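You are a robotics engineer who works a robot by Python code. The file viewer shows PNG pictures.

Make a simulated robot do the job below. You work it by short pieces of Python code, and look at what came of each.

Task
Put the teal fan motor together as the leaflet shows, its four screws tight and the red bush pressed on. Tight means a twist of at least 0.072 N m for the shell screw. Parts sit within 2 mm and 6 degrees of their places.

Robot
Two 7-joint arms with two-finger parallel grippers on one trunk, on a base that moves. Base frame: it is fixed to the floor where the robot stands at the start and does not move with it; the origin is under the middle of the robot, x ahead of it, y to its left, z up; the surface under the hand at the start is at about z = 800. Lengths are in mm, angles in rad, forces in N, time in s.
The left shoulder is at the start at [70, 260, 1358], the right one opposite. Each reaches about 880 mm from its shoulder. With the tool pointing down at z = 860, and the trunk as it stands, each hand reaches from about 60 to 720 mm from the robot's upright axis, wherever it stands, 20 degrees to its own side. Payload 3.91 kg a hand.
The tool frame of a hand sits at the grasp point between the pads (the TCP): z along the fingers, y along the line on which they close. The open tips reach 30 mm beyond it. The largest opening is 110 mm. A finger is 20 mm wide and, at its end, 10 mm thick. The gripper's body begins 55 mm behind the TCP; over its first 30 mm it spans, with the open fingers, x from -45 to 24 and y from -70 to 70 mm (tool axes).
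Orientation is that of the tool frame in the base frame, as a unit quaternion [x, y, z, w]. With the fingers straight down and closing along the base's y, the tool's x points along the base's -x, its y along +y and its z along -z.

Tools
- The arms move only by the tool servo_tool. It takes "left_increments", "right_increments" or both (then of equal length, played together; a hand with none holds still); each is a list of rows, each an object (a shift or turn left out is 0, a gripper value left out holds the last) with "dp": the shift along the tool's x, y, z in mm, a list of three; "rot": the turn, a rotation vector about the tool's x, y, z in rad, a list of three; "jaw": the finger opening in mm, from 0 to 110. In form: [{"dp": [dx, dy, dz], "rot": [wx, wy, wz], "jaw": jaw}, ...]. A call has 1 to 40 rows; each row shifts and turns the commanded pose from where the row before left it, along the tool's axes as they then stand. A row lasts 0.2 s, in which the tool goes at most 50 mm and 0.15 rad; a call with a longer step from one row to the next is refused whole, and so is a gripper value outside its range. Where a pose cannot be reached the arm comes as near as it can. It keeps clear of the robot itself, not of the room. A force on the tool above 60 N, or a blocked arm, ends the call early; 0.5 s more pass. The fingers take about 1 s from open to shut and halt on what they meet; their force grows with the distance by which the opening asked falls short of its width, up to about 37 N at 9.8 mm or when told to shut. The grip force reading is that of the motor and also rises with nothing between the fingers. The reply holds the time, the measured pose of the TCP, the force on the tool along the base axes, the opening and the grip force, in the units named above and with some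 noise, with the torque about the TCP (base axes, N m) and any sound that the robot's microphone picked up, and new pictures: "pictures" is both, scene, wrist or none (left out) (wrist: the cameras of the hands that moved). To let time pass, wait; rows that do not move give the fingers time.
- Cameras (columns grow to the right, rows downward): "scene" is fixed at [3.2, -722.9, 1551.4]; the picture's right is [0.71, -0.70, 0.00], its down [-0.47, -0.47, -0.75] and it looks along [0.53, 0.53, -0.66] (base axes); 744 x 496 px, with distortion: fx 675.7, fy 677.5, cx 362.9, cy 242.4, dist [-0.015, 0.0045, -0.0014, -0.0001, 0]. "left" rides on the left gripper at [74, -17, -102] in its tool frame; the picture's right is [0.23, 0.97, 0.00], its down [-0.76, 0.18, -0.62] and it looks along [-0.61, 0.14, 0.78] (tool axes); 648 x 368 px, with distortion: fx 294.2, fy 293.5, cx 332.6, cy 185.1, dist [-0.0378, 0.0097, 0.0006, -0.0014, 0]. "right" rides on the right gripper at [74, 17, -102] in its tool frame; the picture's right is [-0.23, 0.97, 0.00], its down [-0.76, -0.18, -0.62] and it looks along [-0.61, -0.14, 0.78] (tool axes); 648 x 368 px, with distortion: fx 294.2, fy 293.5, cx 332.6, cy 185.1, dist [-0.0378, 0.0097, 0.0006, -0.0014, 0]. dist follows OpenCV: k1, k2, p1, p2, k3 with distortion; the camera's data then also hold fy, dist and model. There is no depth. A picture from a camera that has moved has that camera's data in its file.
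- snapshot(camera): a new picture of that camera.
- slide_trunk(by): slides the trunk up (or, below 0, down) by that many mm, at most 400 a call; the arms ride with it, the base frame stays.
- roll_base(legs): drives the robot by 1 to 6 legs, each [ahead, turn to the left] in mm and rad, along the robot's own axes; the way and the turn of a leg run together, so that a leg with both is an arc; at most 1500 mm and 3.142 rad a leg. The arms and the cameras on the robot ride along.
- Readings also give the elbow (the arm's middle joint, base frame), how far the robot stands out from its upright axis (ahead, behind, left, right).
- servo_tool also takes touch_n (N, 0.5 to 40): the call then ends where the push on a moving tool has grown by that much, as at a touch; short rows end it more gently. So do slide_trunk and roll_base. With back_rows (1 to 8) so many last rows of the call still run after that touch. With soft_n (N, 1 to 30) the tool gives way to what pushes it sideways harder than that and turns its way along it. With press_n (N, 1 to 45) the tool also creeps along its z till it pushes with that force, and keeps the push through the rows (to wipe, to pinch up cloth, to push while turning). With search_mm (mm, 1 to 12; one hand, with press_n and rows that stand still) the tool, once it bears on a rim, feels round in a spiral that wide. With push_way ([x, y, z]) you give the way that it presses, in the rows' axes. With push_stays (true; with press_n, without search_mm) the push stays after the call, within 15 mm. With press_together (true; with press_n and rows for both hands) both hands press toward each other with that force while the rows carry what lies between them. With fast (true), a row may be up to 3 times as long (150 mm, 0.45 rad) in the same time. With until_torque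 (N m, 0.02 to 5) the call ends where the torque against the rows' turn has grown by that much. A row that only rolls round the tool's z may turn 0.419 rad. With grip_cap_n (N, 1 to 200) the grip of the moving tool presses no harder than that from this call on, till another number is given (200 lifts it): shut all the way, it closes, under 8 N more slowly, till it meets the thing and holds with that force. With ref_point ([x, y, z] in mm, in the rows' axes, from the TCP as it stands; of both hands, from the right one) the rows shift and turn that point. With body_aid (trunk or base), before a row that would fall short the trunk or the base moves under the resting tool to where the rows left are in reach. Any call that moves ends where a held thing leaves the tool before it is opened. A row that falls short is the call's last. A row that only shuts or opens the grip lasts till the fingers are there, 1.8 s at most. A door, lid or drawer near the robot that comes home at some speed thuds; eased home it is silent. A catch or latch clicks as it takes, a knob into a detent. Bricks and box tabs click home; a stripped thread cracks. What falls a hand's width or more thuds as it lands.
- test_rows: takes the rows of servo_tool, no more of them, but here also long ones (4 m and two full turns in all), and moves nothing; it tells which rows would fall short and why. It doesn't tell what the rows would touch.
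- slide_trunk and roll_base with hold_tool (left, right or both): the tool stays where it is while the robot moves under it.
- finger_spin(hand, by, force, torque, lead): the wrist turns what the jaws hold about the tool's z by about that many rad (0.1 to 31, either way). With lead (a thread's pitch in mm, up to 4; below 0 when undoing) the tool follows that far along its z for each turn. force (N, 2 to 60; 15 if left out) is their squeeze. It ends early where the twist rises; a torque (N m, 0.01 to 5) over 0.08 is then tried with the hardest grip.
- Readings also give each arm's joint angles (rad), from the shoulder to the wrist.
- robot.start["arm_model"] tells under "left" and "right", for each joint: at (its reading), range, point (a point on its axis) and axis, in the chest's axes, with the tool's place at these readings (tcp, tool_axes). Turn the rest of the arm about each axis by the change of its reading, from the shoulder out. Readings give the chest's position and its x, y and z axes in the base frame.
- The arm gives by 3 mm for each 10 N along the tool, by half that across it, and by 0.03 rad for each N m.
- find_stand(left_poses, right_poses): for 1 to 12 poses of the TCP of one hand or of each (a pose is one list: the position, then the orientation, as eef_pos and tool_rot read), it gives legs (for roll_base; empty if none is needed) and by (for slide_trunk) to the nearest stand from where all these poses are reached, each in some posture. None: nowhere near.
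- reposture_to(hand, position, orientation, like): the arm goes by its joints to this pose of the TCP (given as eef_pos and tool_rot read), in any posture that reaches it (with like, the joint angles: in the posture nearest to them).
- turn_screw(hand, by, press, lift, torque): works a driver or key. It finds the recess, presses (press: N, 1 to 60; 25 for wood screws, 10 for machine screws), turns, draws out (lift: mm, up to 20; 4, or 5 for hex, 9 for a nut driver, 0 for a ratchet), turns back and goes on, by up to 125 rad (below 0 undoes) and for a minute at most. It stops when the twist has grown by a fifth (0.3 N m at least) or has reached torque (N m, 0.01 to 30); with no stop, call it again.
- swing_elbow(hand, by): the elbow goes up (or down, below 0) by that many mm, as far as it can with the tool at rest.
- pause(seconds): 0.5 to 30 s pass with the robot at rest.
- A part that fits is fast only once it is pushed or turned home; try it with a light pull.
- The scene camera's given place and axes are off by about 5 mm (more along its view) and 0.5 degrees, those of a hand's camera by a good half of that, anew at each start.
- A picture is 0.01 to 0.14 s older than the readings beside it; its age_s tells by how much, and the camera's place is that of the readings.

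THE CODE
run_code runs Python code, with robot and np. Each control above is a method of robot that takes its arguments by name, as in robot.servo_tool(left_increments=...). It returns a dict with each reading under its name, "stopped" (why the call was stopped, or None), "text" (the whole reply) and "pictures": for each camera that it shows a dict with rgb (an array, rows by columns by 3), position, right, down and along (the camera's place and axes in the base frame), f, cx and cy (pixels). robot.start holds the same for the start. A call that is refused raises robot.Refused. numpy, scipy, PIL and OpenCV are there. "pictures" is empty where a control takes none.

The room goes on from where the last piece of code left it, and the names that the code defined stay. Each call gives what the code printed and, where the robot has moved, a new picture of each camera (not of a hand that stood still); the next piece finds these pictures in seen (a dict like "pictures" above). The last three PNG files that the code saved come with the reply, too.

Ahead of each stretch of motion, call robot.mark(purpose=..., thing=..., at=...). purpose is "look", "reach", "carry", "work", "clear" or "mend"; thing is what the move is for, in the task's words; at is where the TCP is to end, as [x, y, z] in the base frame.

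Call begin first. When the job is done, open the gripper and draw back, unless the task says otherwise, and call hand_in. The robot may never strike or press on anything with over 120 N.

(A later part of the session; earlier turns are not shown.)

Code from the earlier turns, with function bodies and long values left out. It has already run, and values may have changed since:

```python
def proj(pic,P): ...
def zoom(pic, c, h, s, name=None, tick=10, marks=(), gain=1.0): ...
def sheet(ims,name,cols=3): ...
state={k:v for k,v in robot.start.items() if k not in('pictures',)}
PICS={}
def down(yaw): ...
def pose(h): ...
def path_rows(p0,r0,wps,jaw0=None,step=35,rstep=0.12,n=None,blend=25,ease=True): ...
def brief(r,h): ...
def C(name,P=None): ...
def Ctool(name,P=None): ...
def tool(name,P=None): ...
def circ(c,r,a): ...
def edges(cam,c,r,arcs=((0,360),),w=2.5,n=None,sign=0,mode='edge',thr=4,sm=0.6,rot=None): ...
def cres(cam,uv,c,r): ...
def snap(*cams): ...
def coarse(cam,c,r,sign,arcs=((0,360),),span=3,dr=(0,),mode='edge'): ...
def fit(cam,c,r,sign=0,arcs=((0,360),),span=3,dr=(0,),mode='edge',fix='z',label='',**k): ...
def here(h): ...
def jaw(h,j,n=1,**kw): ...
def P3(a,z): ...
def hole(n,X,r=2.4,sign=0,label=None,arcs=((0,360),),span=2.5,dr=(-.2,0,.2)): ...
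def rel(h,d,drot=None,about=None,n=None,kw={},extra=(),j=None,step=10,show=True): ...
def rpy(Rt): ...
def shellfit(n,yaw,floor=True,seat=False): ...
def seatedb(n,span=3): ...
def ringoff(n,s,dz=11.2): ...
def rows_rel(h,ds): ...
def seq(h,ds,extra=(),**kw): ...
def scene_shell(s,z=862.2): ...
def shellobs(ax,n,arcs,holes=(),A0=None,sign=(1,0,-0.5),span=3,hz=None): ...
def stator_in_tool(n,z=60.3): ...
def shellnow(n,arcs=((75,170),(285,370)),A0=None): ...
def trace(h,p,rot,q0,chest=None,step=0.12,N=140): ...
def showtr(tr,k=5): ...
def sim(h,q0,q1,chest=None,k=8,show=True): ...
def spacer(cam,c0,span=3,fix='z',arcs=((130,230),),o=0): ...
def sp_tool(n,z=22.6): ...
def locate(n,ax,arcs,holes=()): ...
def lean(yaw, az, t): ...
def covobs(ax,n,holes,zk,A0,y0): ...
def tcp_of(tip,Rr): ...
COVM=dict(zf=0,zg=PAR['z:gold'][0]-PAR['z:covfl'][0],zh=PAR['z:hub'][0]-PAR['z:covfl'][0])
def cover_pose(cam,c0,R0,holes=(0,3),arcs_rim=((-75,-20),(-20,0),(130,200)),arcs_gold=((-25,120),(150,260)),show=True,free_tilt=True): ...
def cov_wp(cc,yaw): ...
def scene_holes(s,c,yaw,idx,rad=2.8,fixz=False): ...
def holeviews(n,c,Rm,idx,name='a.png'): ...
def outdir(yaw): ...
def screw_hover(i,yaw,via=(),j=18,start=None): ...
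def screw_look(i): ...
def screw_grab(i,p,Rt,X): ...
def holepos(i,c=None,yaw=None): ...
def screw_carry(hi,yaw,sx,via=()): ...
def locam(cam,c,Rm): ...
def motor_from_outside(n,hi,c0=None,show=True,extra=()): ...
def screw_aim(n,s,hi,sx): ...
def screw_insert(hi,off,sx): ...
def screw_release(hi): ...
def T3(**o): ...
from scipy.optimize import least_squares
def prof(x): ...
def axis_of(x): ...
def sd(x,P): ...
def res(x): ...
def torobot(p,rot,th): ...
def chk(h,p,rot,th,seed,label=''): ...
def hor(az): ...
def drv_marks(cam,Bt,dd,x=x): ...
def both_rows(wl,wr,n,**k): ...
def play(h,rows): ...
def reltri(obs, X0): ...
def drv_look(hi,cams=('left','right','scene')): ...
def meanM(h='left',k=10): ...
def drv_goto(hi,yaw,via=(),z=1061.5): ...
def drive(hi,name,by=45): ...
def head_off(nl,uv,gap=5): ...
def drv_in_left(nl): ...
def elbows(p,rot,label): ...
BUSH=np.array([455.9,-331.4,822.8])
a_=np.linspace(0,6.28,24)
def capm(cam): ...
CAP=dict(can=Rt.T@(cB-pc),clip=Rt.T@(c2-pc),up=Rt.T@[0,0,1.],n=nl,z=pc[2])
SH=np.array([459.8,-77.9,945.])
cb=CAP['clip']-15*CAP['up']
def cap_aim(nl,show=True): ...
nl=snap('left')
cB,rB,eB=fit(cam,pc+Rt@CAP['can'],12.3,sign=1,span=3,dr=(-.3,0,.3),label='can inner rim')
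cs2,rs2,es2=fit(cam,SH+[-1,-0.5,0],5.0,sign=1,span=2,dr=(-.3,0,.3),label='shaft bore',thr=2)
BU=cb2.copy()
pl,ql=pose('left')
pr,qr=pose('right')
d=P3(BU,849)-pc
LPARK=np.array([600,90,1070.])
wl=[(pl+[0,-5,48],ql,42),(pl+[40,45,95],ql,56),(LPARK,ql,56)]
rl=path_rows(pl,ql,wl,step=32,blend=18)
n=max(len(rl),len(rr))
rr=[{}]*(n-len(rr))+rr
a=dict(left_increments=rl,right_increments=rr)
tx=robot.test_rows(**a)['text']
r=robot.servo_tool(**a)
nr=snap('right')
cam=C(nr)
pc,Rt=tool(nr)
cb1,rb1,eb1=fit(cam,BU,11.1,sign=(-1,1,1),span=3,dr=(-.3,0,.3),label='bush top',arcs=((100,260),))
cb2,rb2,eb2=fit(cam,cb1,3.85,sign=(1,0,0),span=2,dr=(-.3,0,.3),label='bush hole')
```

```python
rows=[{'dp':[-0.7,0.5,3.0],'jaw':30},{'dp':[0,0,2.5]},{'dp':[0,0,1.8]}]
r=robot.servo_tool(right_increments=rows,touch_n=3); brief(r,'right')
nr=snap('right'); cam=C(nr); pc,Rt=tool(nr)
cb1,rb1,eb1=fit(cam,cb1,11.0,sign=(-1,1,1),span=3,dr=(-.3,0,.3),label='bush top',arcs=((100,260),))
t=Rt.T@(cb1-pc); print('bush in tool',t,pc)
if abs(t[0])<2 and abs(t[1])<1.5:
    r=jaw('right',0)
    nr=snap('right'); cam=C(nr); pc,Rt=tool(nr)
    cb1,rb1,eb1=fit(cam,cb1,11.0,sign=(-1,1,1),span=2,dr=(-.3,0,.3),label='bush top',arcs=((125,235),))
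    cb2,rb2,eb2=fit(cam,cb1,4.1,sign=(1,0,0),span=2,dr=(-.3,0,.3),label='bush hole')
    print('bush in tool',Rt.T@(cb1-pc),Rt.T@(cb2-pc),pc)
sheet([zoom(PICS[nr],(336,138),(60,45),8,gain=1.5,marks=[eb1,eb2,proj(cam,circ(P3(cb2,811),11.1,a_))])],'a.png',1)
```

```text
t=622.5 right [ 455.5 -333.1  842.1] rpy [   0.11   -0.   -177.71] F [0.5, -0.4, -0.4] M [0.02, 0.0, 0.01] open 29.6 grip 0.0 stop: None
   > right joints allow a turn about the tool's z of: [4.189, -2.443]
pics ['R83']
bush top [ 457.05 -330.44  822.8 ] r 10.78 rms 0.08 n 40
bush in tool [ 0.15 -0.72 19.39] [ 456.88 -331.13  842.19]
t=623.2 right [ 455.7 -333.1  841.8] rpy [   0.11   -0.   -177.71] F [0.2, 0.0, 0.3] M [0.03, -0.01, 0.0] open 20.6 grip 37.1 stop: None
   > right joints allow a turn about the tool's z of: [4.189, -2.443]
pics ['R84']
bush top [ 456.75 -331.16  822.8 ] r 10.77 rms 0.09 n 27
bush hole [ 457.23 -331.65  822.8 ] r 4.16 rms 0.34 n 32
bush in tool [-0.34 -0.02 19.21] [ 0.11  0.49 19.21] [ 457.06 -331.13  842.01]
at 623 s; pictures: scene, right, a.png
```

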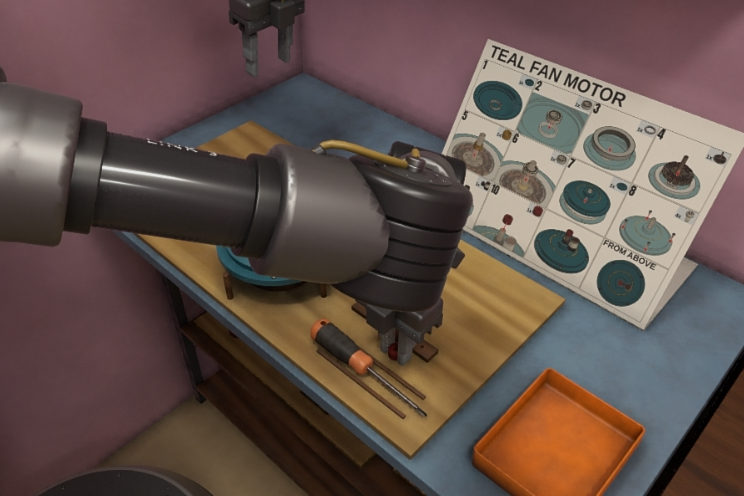

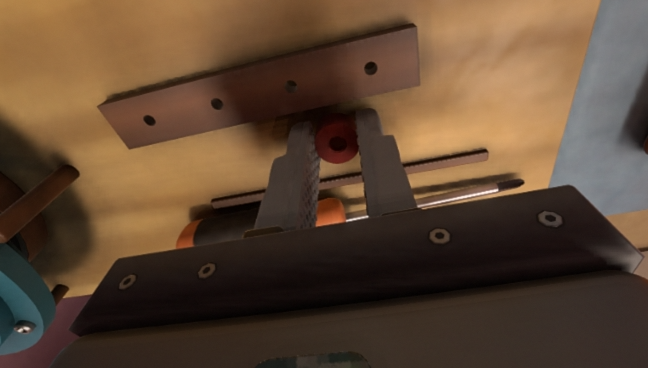

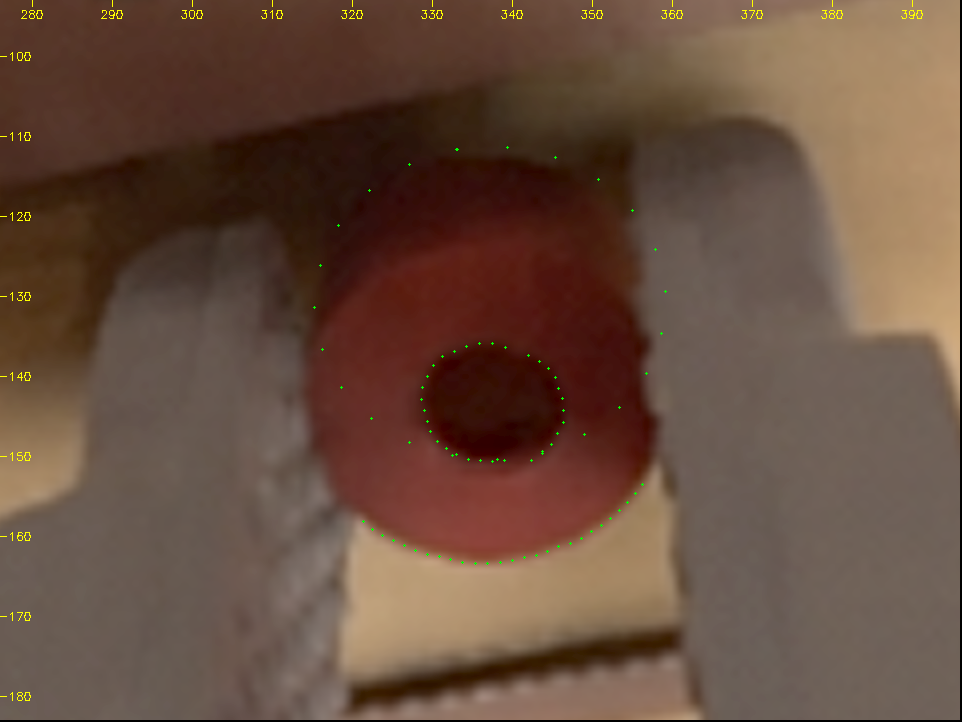

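```python
BT=np.array([-0.2,0.1,19.2]); BB=np.array([-0.2,0.1,31.0])
SH=np.array([459.2,-78.0,945.])
p,q=pose('right'); RB=down(268)
T=SH+[0,0,24]-RB.apply(BB)
wps=[(p+[0,0,35],q),(np.array([457,-270,950.]),down(208)),(T+[0,-60,14],down(258)),(T+[0,0,10],RB),(T,RB)]
rows=path_rows(p,q,wps,step=30,rstep=0.14,blend=14)
tx=robot.test_rows(right_increments=rows)['text']; print(len(rows),tx); assert 'fall short' not in tx
robot.mark(purpose='carry',thing='red bush onto the shaft',at=(T+[0,0,-24]).tolist())
r=robot.servo_tool(right_increments=rows); brief(r,'right'); print(state['right_joint angles'])
nr,s=snap('right','scene'); cam=C(nr); pc,Rt=tool(nr)
sheet([zoom(PICS[nr],(332,118),(55,60),7,gain=1.8,marks=[proj(cam,circ(SH,7.5,a_)),proj(cam,circ(P3(SH,901.4),22.2,a_)),proj(cam,circ(pc+Rt@BT,10.9,a_))]),zoom(PICS[s],(278,205),(35,42),10,gain=1.5,marks=[proj(C(s),circ(SH,7.5,a_))])],'a.png',2)
```

```text
15 every row is in reach
t=626.7 right [ 458.   -78.  1003.2] rpy [  0.24   0.09 -92.43] F [-0.5, 0.1, 0.0] M [0.0, 0.02, -0.05] open 20.6 grip 37.7 stop: None
   > right joints allow a turn about the tool's z of: [4.712, -1.571]
[1.571, -0.138, -1.925, 1.489, -1.215, 0.024, -1.724]
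pics ['R85', 'S71']
at 627 s; pictures: scene, right, a.png
```

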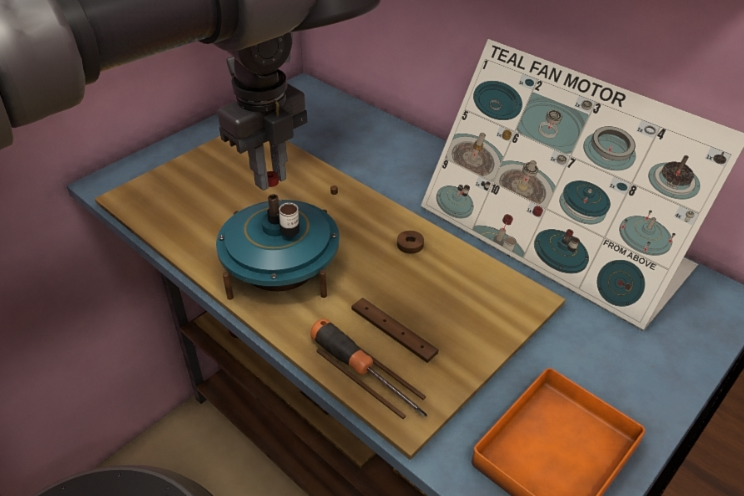

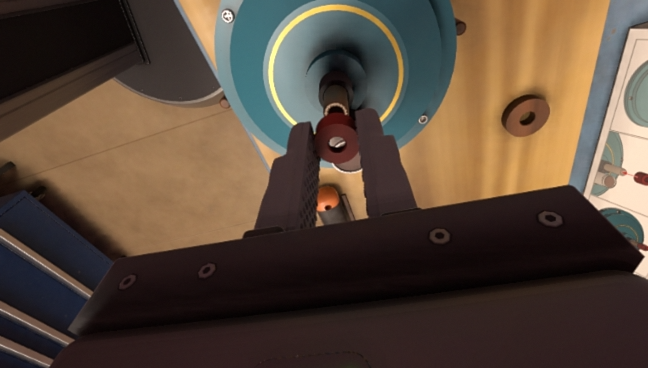

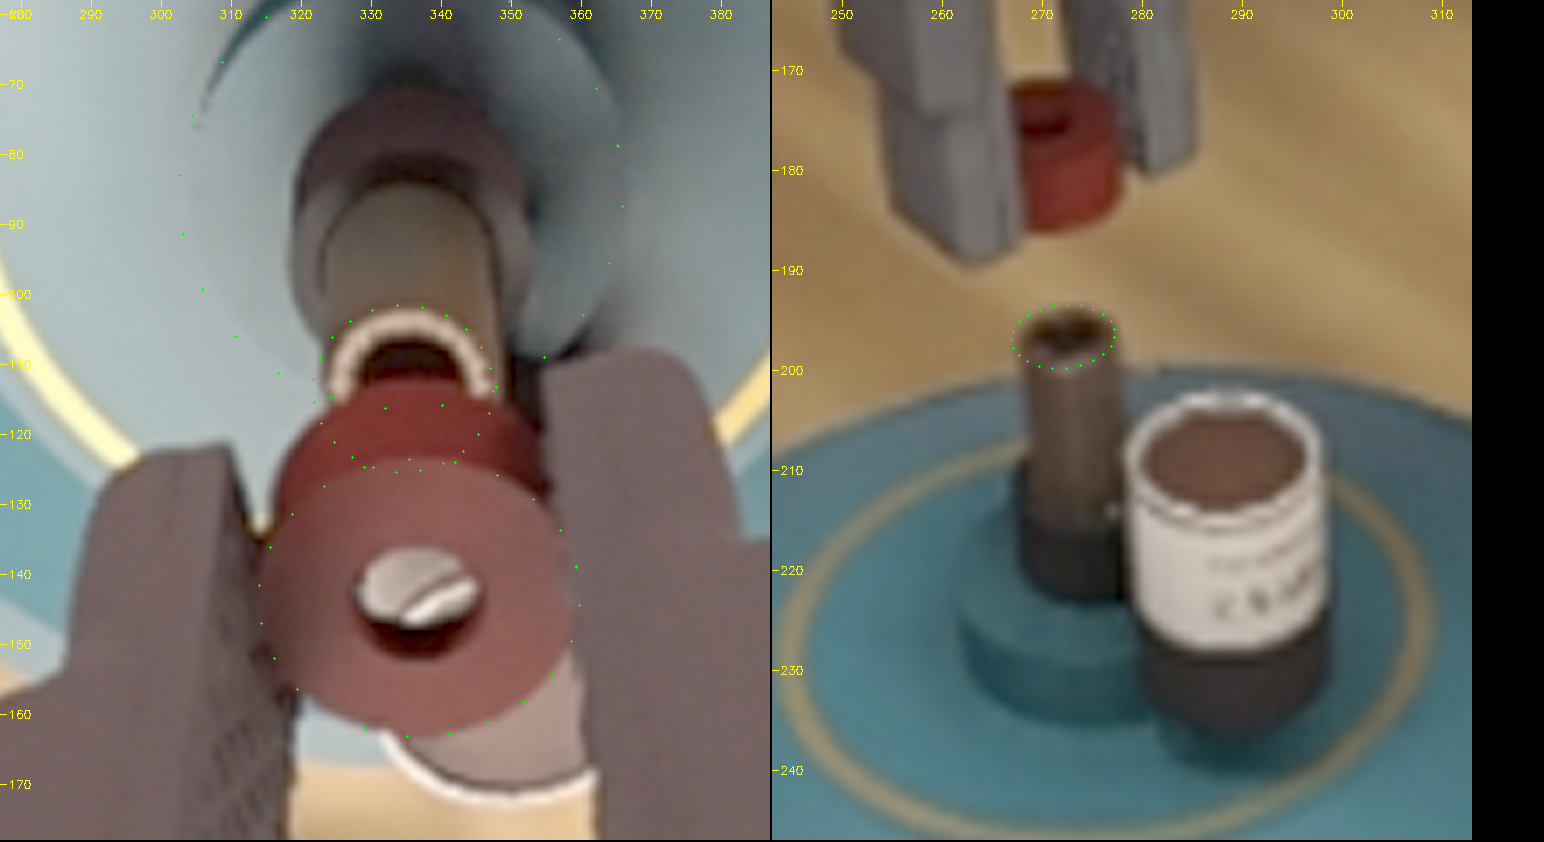

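```python
def gold(cam,c0):
    z=866.5+COVM['zg']; c1,_=coarse(cam,P3(c0,z),47.34,(1,0.3,-1),((-15,200),),3,(0,),'ridge')
    for it in range(2):
        e=edges(cam,c1,47.34,w=2.5,sign=(1,0.3,-1),mode='ridge',arcs=((-20,205),),sm=1.5,thr=1)
        so=least_squares(lambda x:cres(cam,e,x,47.34),c1,loss='soft_l1',f_scale=0.25); c1=so.x
    print('gold ring',c1,'rms %.2f n %d'%(np.sqrt(np.mean(so.fun**2)),len(e))); return c1,e
cg,eg=gold(cam,SH)
zs=945+cg[2]-(866.5+COVM['zg'])
cs,rs,es=fit(cam,P3(SH,zs),5.9,sign=(1,1,1),mode='ridge',span=2,dr=(-.3,0,.3),label='shaft top ring',arcs=((0,180),),thr=2,sm=1.0)
cbt,rbt,ebt=fit(cam,pc+Rt@BT,10.9,sign=0,span=1,dr=(-.2,0,.2),label='bush top',arcs=((50,130),(230,310)),thr=2)
cbh,rbh,ebh=fit(cam,pc+Rt@BT,4.1,sign=0,span=1,dr=(-.2,0,.2),label='bush hole',thr=2)
print('shaft in tool',Rt.T@(cs-pc),'shaft - gold',cs-cg,'bush',Rt.T@(cbt-pc),Rt.T@(cbh-pc),rpy(Rt))
print('shaft - bush bottom',cs-(pc+Rt@BB))
sheet([zoom(PICS[nr],(336,128),(30,40),10,gain=1.8,marks=[es,ebt,ebh]),zoom(PICS[nr],(336,75),(85,75),5,gain=1.3,marks=[eg])],'a.png',2)
```

```text
gold ring [460.36 -77.64 889.81] rms 0.06 n 75
shaft top ring [459.93 -76.87 946.58] r 5.56 rms 0.09 n 19
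bush top [460.51 -76.16 983.37] r 10.92 rms 0.15 n 38
bush hole [460.49 -76.38 983.37] r 4.36 rms 0.19 n 27
shaft in tool [-1.   -0.67 55.98] shaft - gold [-0.43  0.77 56.77] bush [-0.14  0.   19.2 ] [-0.36 -0.01 19.2 ] [  0.19   0.2  -92.43]
shaft - bush bottom [ -0.71  -0.68 -24.99]
at 627 s; pictures: a.png
```

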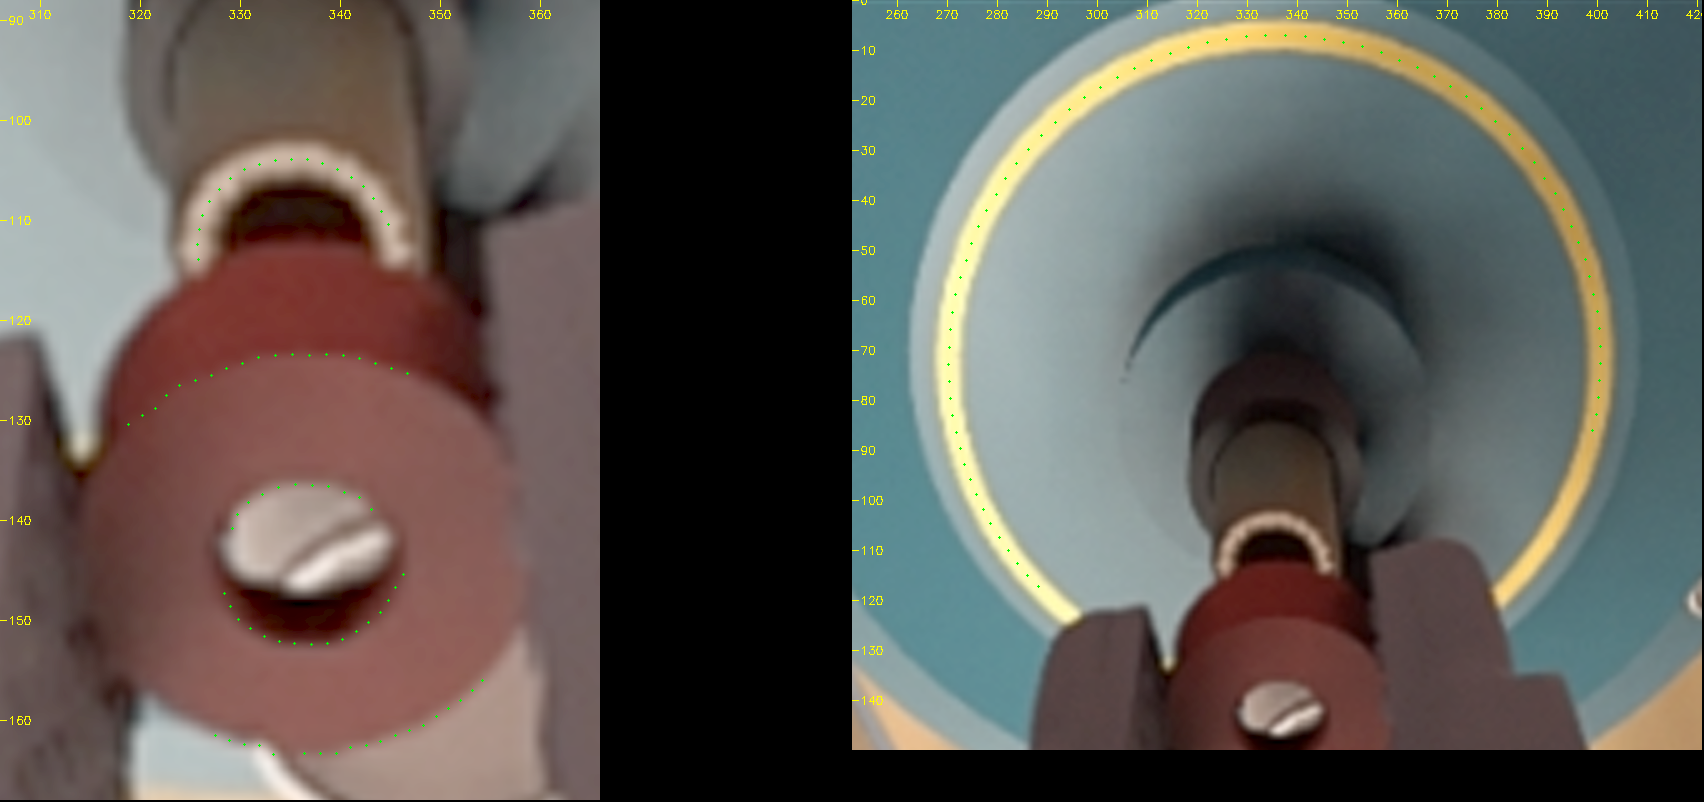

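```python
SG_=np.array([-0.45,0.3,56.8])
rel('right',(-0.73,-1.15,-21.8),n=4)
def bush_aim():
    nr,s=snap('right','scene'); cam=C(nr); pc,Rt=tool(nr)
    cg,eg=gold(cam,SH); sh=cg+SG_; off=sh-(pc+Rt@BB); print('shaft top - bush bottom',off,rpy(Rt))
    cbt,rbt,ebt=fit(cam,pc+Rt@BT,10.9,sign=0,span=2,dr=(-.2,0,.2),label=None,arcs=((50,130),(230,310)),thr=2); print('bush in tool',Rt.T@(cbt-pc),round(rbt,2))
    sheet([zoom(PICS[nr],(336,122),(36,46),9,gain=1.8,marks=[proj(cam,circ(sh,7.5,a_)),proj(cam,circ(sh-[0,0,29],7.5,a_)),ebt]),zoom(PICS[s],(276,200),(24,28),14.7,gain=1.5,tick=5,marks=[proj(C(s),circ(SH,7.5,a_))])],'a.png',2)
    return nr,s,off
nr,s,off=bush_aim()
```

```text
t=627.9 right [459.  -77.9 980.3] rpy [  0.24   0.09 -92.43] F [0.3, 0.0, 0.7] M [-0.01, 0.01, 0.0] open 20.6 grip 37.0 stop: None
   > right joints allow a turn about the tool's z of: [4.887, -1.571]
   moved [  1.    0.1 -22.9]
pics ['R86', 'S72']
gold ring [459.77 -78.43 889.33] rms 0.12 n 75
shaft top - bush bottom [-0.46 -1.25 -2.51] [  0.16  -0.01 -92.41]
bush in tool [-0.08 -0.03 19.2 ] 10.89
at 628 s; pictures: scene, right, a.png
```

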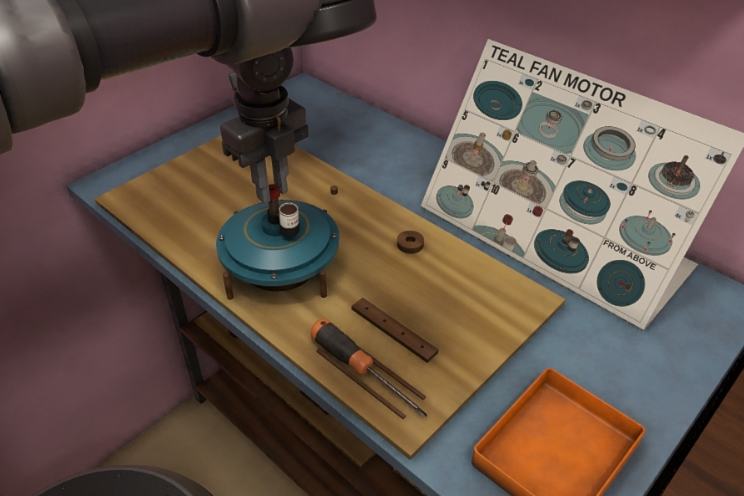

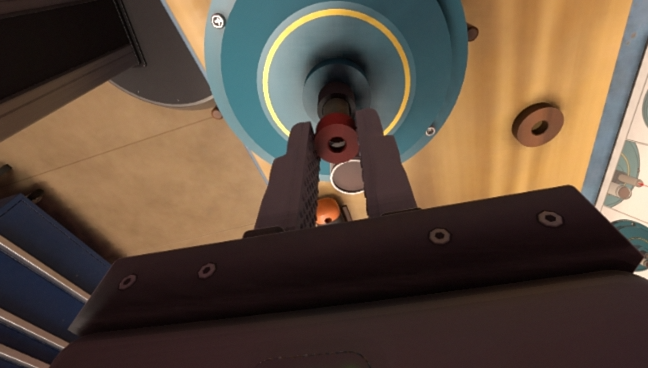

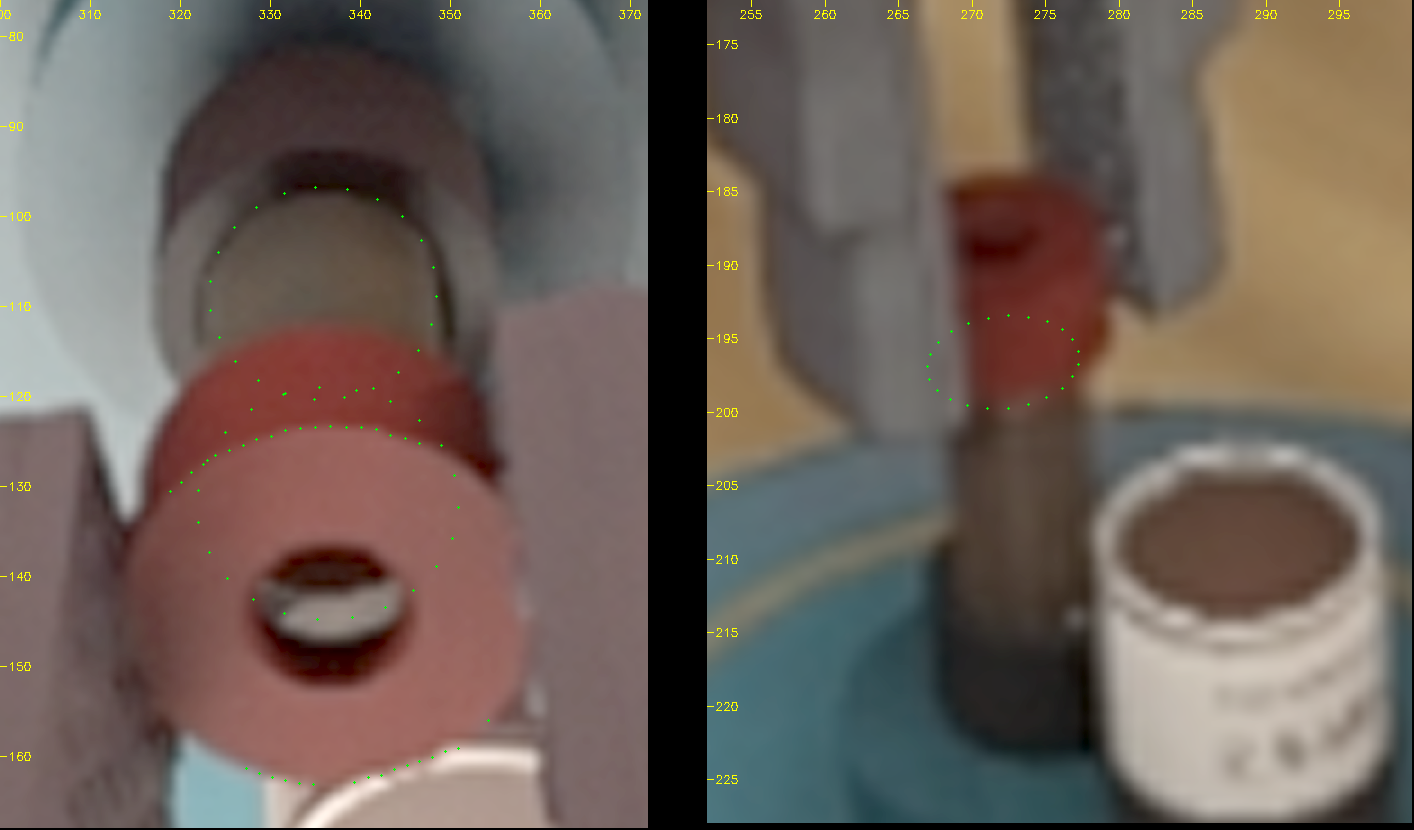

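```python
zb0=pose('right')[0][2]
r=seq('right',[(-0.5,-1.35,-0.3)]+[(0,0,-1.0)]*11,touch_n=4)
nr,s,off=bush_aim()
```

```text
t=629.6 right [458.3 -79.2 977.6] rpy [  0.24   0.09 -92.43] F [-0.5, 0.0, 0.3] M [-0.01, -0.01, -0.02] open 20.6 grip 37.2 stop: stopped in row 6 (right hand): the force on the tool changed by as much as was asked; the commanded pose now lies on the row's line, as far along as the tool got
   > right joints allow a turn about the tool's z of: [4.887, -1.571]
   > stopped in row 6 (right hand): the force on the tool changed by as much as was asked; the commanded pose now lies on the row's line, as far along as the tool got
   moved [-0.7 -1.3 -2.7]
pics ['R87', 'S73']
gold ring [460.4  -77.91 888.85] rms 0.10 n 75
shaft top - bush bottom [-0.41  0.63 -0.02] [  0.23   0.18 -92.4 ]
bush in tool [-0.08 -0.06 19.2 ] 10.88
at 630 s; pictures: scene, a.png
```

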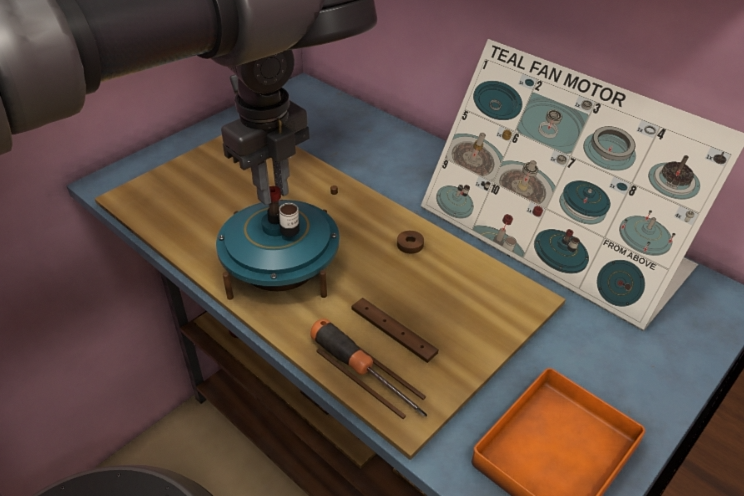

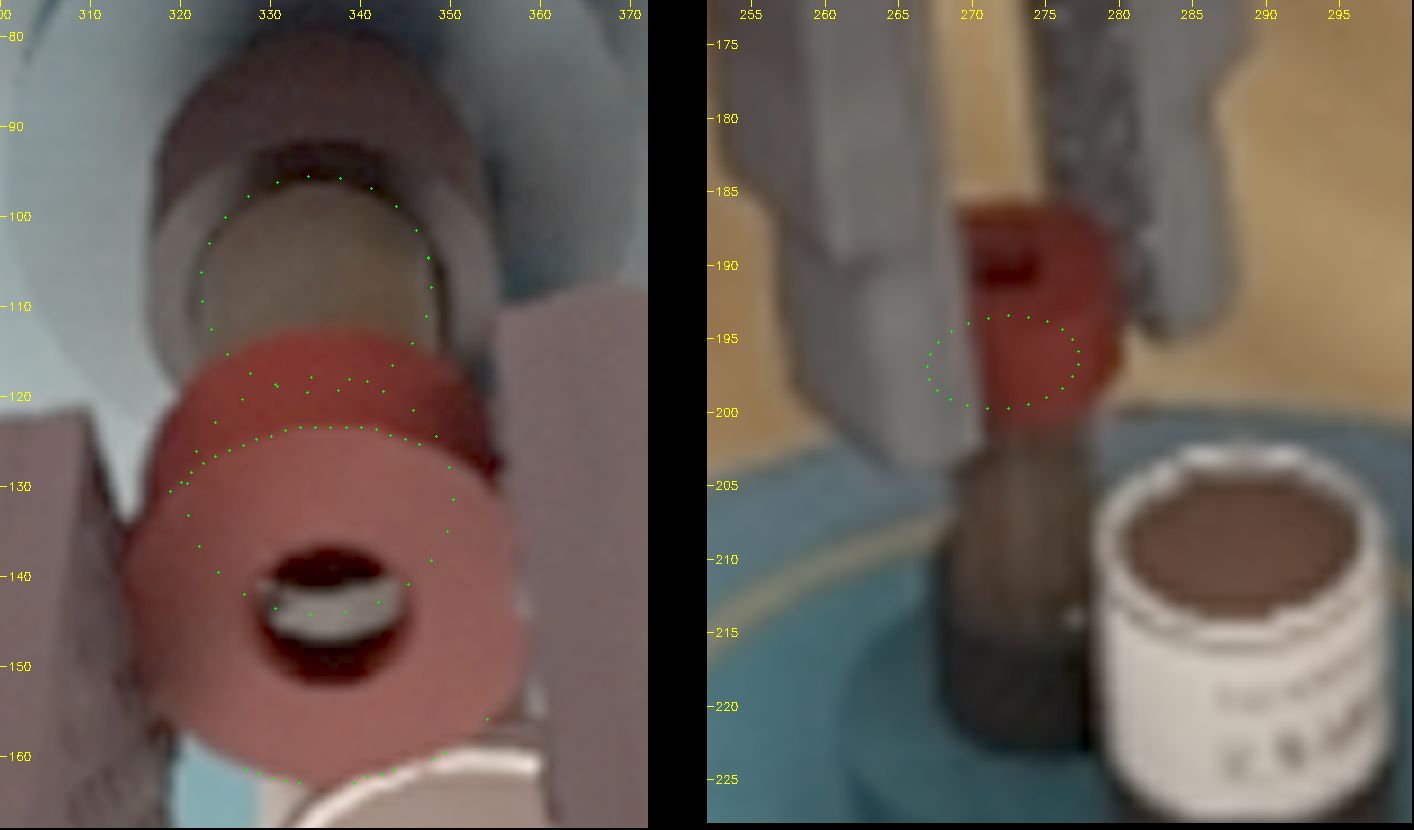

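```python
p0=pose('right')[0]
robot.mark(purpose='work',thing='press the red bush on the shaft',at=(p0+[0,0,-7]).tolist())
r=robot.servo_tool(right_increments=[{}]*10,press_n=30); brief(r,'right'); print('moved',pose('right')[0]-p0, r.get('right_mean force'))
nr,s,off=bush_aim()
```

```text
t=631.9 right [459.1 -78.4 962.5] rpy [  0.4    0.25 -92.43] F [-0.5, 0.5, 23.1] M [0.01, 0.03, 0.0] open 20.8 grip 37.1 stop: None
   > right joints allow a turn about the tool's z of: [4.887, -1.571]
   > heard: snap
moved [  0.8   0.8 -15.1] [-0.53, 0.07, 18.3]
pics ['R88', 'S74']
gold ring [461.26 -78.29 889.22] rms 0.14 n 75
shaft top - bush bottom [-0.27 -0.57 14.14] [  0.46   0.2  -92.35]
bush in tool [ 2.42  0.75 19.21] 11.07
at 632 s; pictures: scene, right, a.png
```

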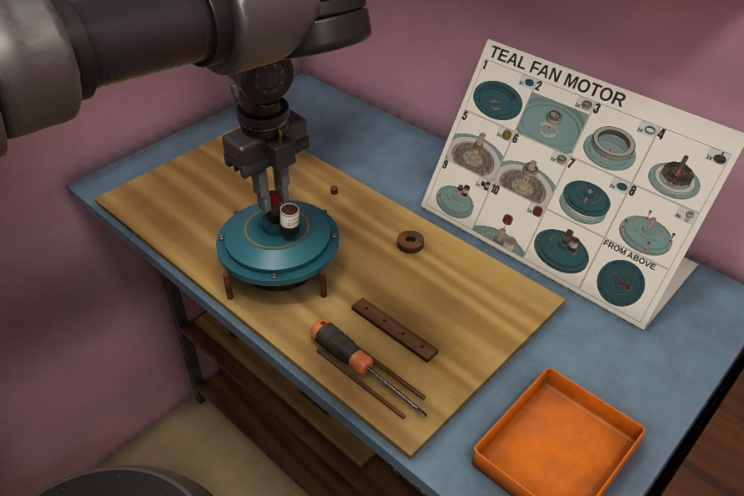

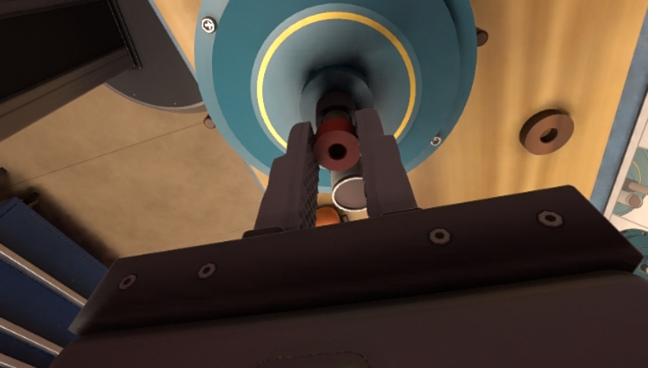

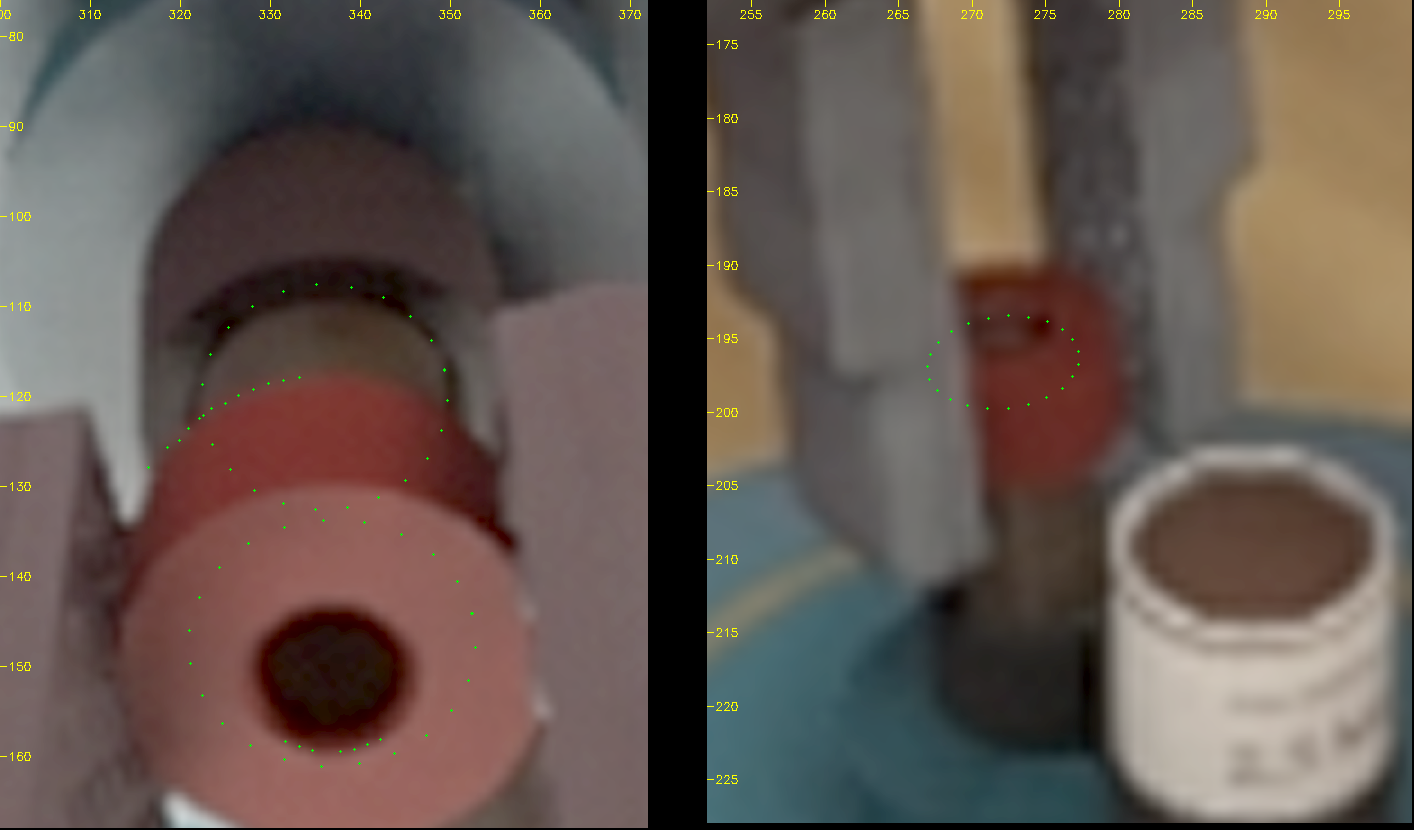

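```python
cam=C(nr); pc,Rt=tool(nr); tr=Ctool(nr)
def bush_z(n):
    tr=Ctool(n); best_=None
    c,r_,e=fit(tr,np.array([-0.1,0,12.2]),4.3,sign=(1,0,0),span=3,dr=(-.2,0,.2),label=None,thr=2); uv=proj(tr,c)
    zz=np.linspace(5,25,401); k=np.argmin(np.abs(proj(tr,np.c_[0*zz-0.3,0*zz,zz])[:,1]-uv[1])); print('hole at',uv,'-> bush top at tool z %.1f'%zz[k]); return zz[k]
zt=bush_z(nr); cg,eg=gold(cam,SH); print('bush top above shaft top %.1f'%((pc+Rt@[0,0,zt])[2]-(cg[2]+56.8)))
r=robot.pause(seconds=0.5); brief(r,'right'); print(r['right_mean force'])
```

```text
hole at [336.91 151.52] -> bush top at tool z 12.9
gold ring [461.26 -78.29 889.22] rms 0.14 n 75
bush top above shaft top 3.9
t=632.4 right [459.1 -78.3 962.4] rpy [  0.4    0.25 -92.43] F [-1.4, 0.7, 23.3] M [0.01, 0.04, -0.01] open 20.7 grip 37.0 stop: None
[-0.31, 0.27, 24.57]
at 632 s; pictures: scene
```

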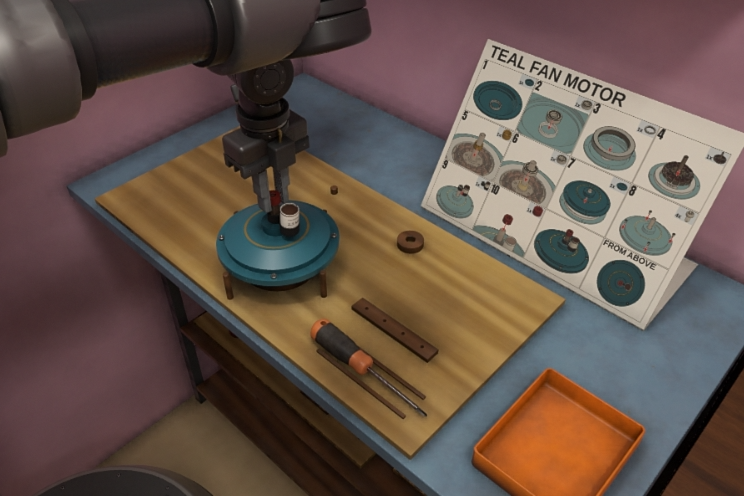

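```python
p0=pose('right')[0]
robot.mark(purpose='work',thing='light pull on the red bush',at=p0.tolist())
r=robot.servo_tool(right_increments=[{'dp':[0,0,-3.0]},{'dp':[0,0,-3.0]},{},{},{}]); brief(r,'right'); F1=r['right_mean force'][2]; print(r['right_mean force'])
k=np.clip((24.6-F1)/6.0,2.5,5); dz=(F1+4.5)/k; print('stiffness',k,'more',dz)
r=robot.servo_tool(right_increments=[{'dp':[0,0,-dz/3]}]*3+[{},{},{},{}]); brief(r,'right'); print(r['right_mean force'],'moved',pose('right')[0]-p0)
nr,s,off=bush_aim(); pc,Rt=tool(nr); zt=bush_z(nr); cg,eg=gold(C(nr),SH); print('bush top above shaft top %.1f'%((pc+Rt@[0,0,zt])[2]-(cg[2]+56.8)))
```

```text
t=633.5 right [459.2 -78.3 962.4] rpy [  0.48   0.17 -92.43] F [-0.2, 0.5, 10.1] M [0.05, -0.1, -0.01] open 20.7 grip 37.1 stop: None
   > right joints allow a turn about the tool's z of: [4.887, -1.571]
[0.94, 0.26, 10.03]
stiffness 2.5 more 5.811999999999999
t=635.0 right [459.2 -78.9 962.5] rpy [  0.32   0.33 -92.43] F [0.5, 0.6, -5.1] M [0.04, -0.05, -0.02] open 20.7 grip 36.8 stop: None
   > right joints allow a turn about the tool's z of: [4.887, -1.571]
[0.78, 0.83, -5.28] moved [ 0.1 -0.6  0.1]
pics ['R89', 'S75']
gold ring [460.6  -78.44 888.82] rms 0.12 n 75
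shaft top - bush bottom [-0.37  0.07 14.33] [  0.36   0.22 -92.21]
bush in tool [ 2.26  0.64 19.21] 11.08
hole at [336.96 151.78] -> bush top at tool z 12.7
gold ring [460.6  -78.44 888.82] rms 0.12 n 75
bush top above shaft top 4.0
at 635 s; pictures: scene, a.png
```

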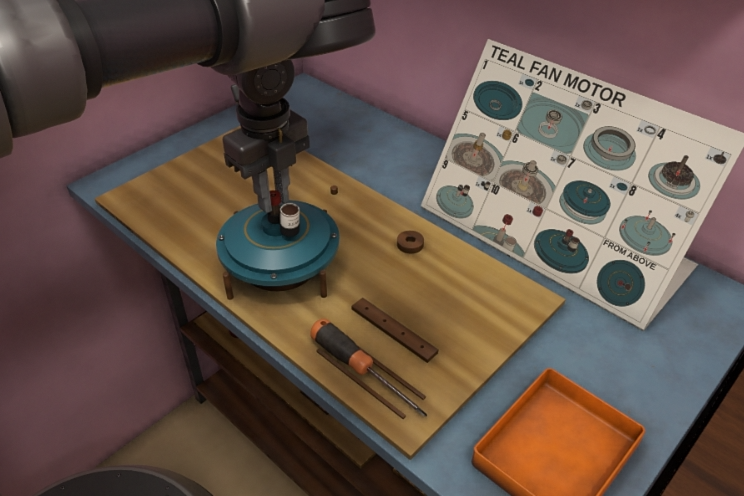

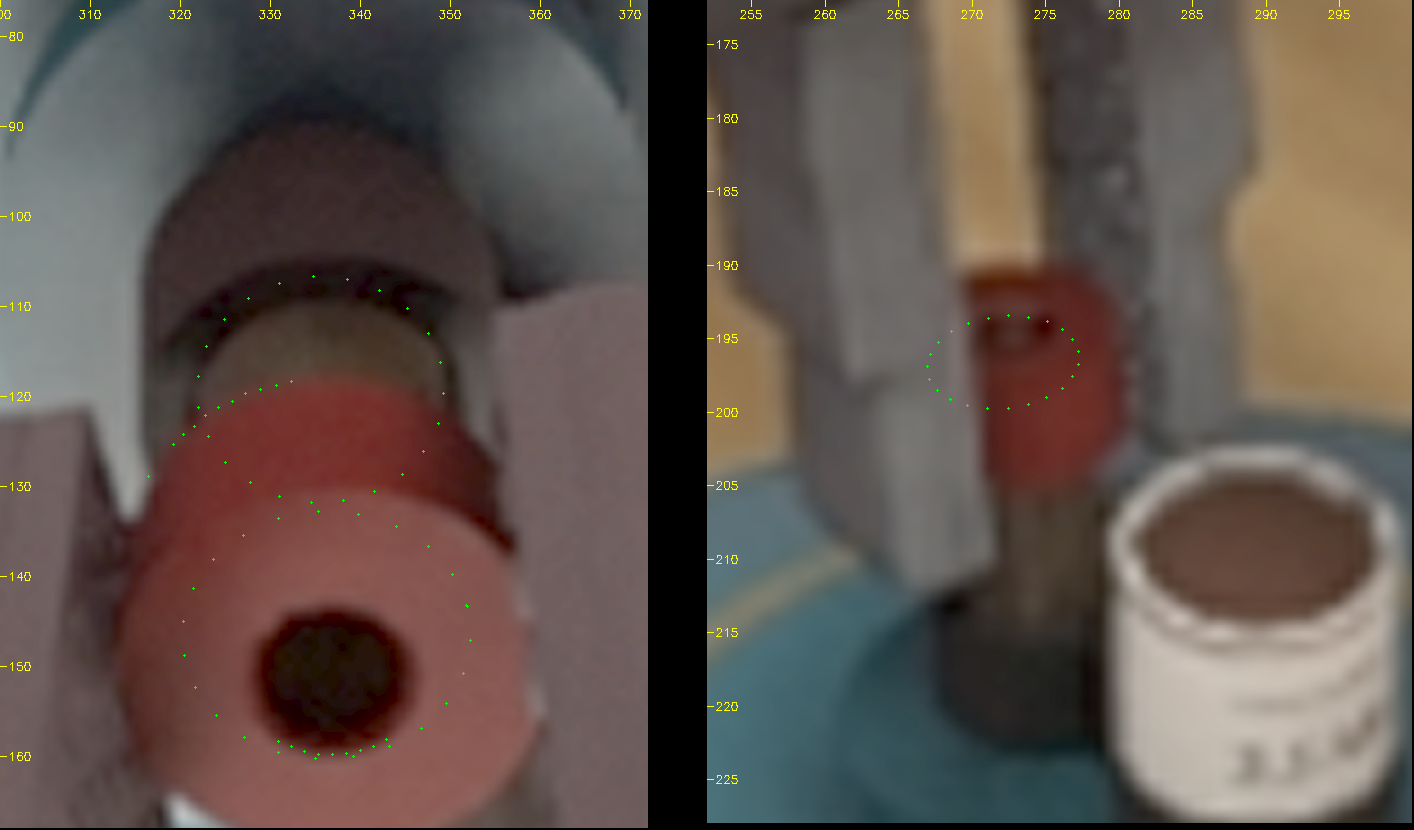

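```python
p,q=pose('right'); T=p+[0,0,150]
rows=[{'dp':[0,0,2.0]},{'jaw':40}]+path_rows(p,q,[(p+[0,0,45],q,40),(T,q,60)],step=30)
tx=robot.test_rows(right_increments=rows)['text']; print(tx); assert 'fall short' not in tx
robot.mark(purpose='clear',thing='red bush',at=T.tolist())
r=robot.servo_tool(right_increments=rows); brief(r,'right')
nr,nl,s=snap('right','left','scene'); cam=C(nr)
cg,eg=gold(cam,SH)
dz=cg[2]-888.8
cB,rB,eB=fit(cam,np.array([460.5,-112,941.3+dz]),12.3,sign=1,span=4,dr=(-.3,0,.3),label='can inner rim')
cu,ru,eu=fit(cam,P3(cg,949.5+dz),10.9,sign=0,span=2,dr=(-.3,0,.3),label='bush top',arcs=((200,340),))
cu2,ru2,eu2=fit(cam,P3(cg,949.5+dz),4.3,sign=(1,0,0),span=2,dr=(-.3,0,.3),label='bush hole')
print('can azimuth',np.degrees(np.arctan2(*(cB-cu2)[[1,0]])),np.linalg.norm((cB-cu2)[:2]))
hd=np.array([holepos(i,P3(cg,866.5+dz))+[0,0,3.2] for i in range(4)])
sheet([zoom(PICS[nr],(335,70),(100,70),5,gain=1.5,marks=[eB,eu,eu2,proj(cam,hd)]),zoom(PICS[s],(278,238),(70,58),6,gain=1.4)],'a.png',2)
```

```text
every row is in reach
t=637.5 right [ 460.1  -79.2 1112.7] rpy [  0.32   0.17 -92.27] F [0.1, -0.2, 0.1] M [0.03, -0.01, 0.03] open 59.8 grip 0.1 stop: None
   > right joints allow a turn about the tool's z of: [4.712, -1.571]
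pics ['R90', 'L51', 'S76']
gold ring [459.84 -78.   888.65] rms 0.04 n 49
can inner rim [ 461.02 -112.72  941.15] r 11.64 rms 0.23 n 50
bush top [459.56 -77.84 949.35] r 10.87 rms 0.10 n 21
bush hole [459.33 -77.72 949.35] r 4.00 rms 0.07 n 24
can azimuth -87.24013883886637 35.04454800496552
at 637 s; pictures: scene, right
```

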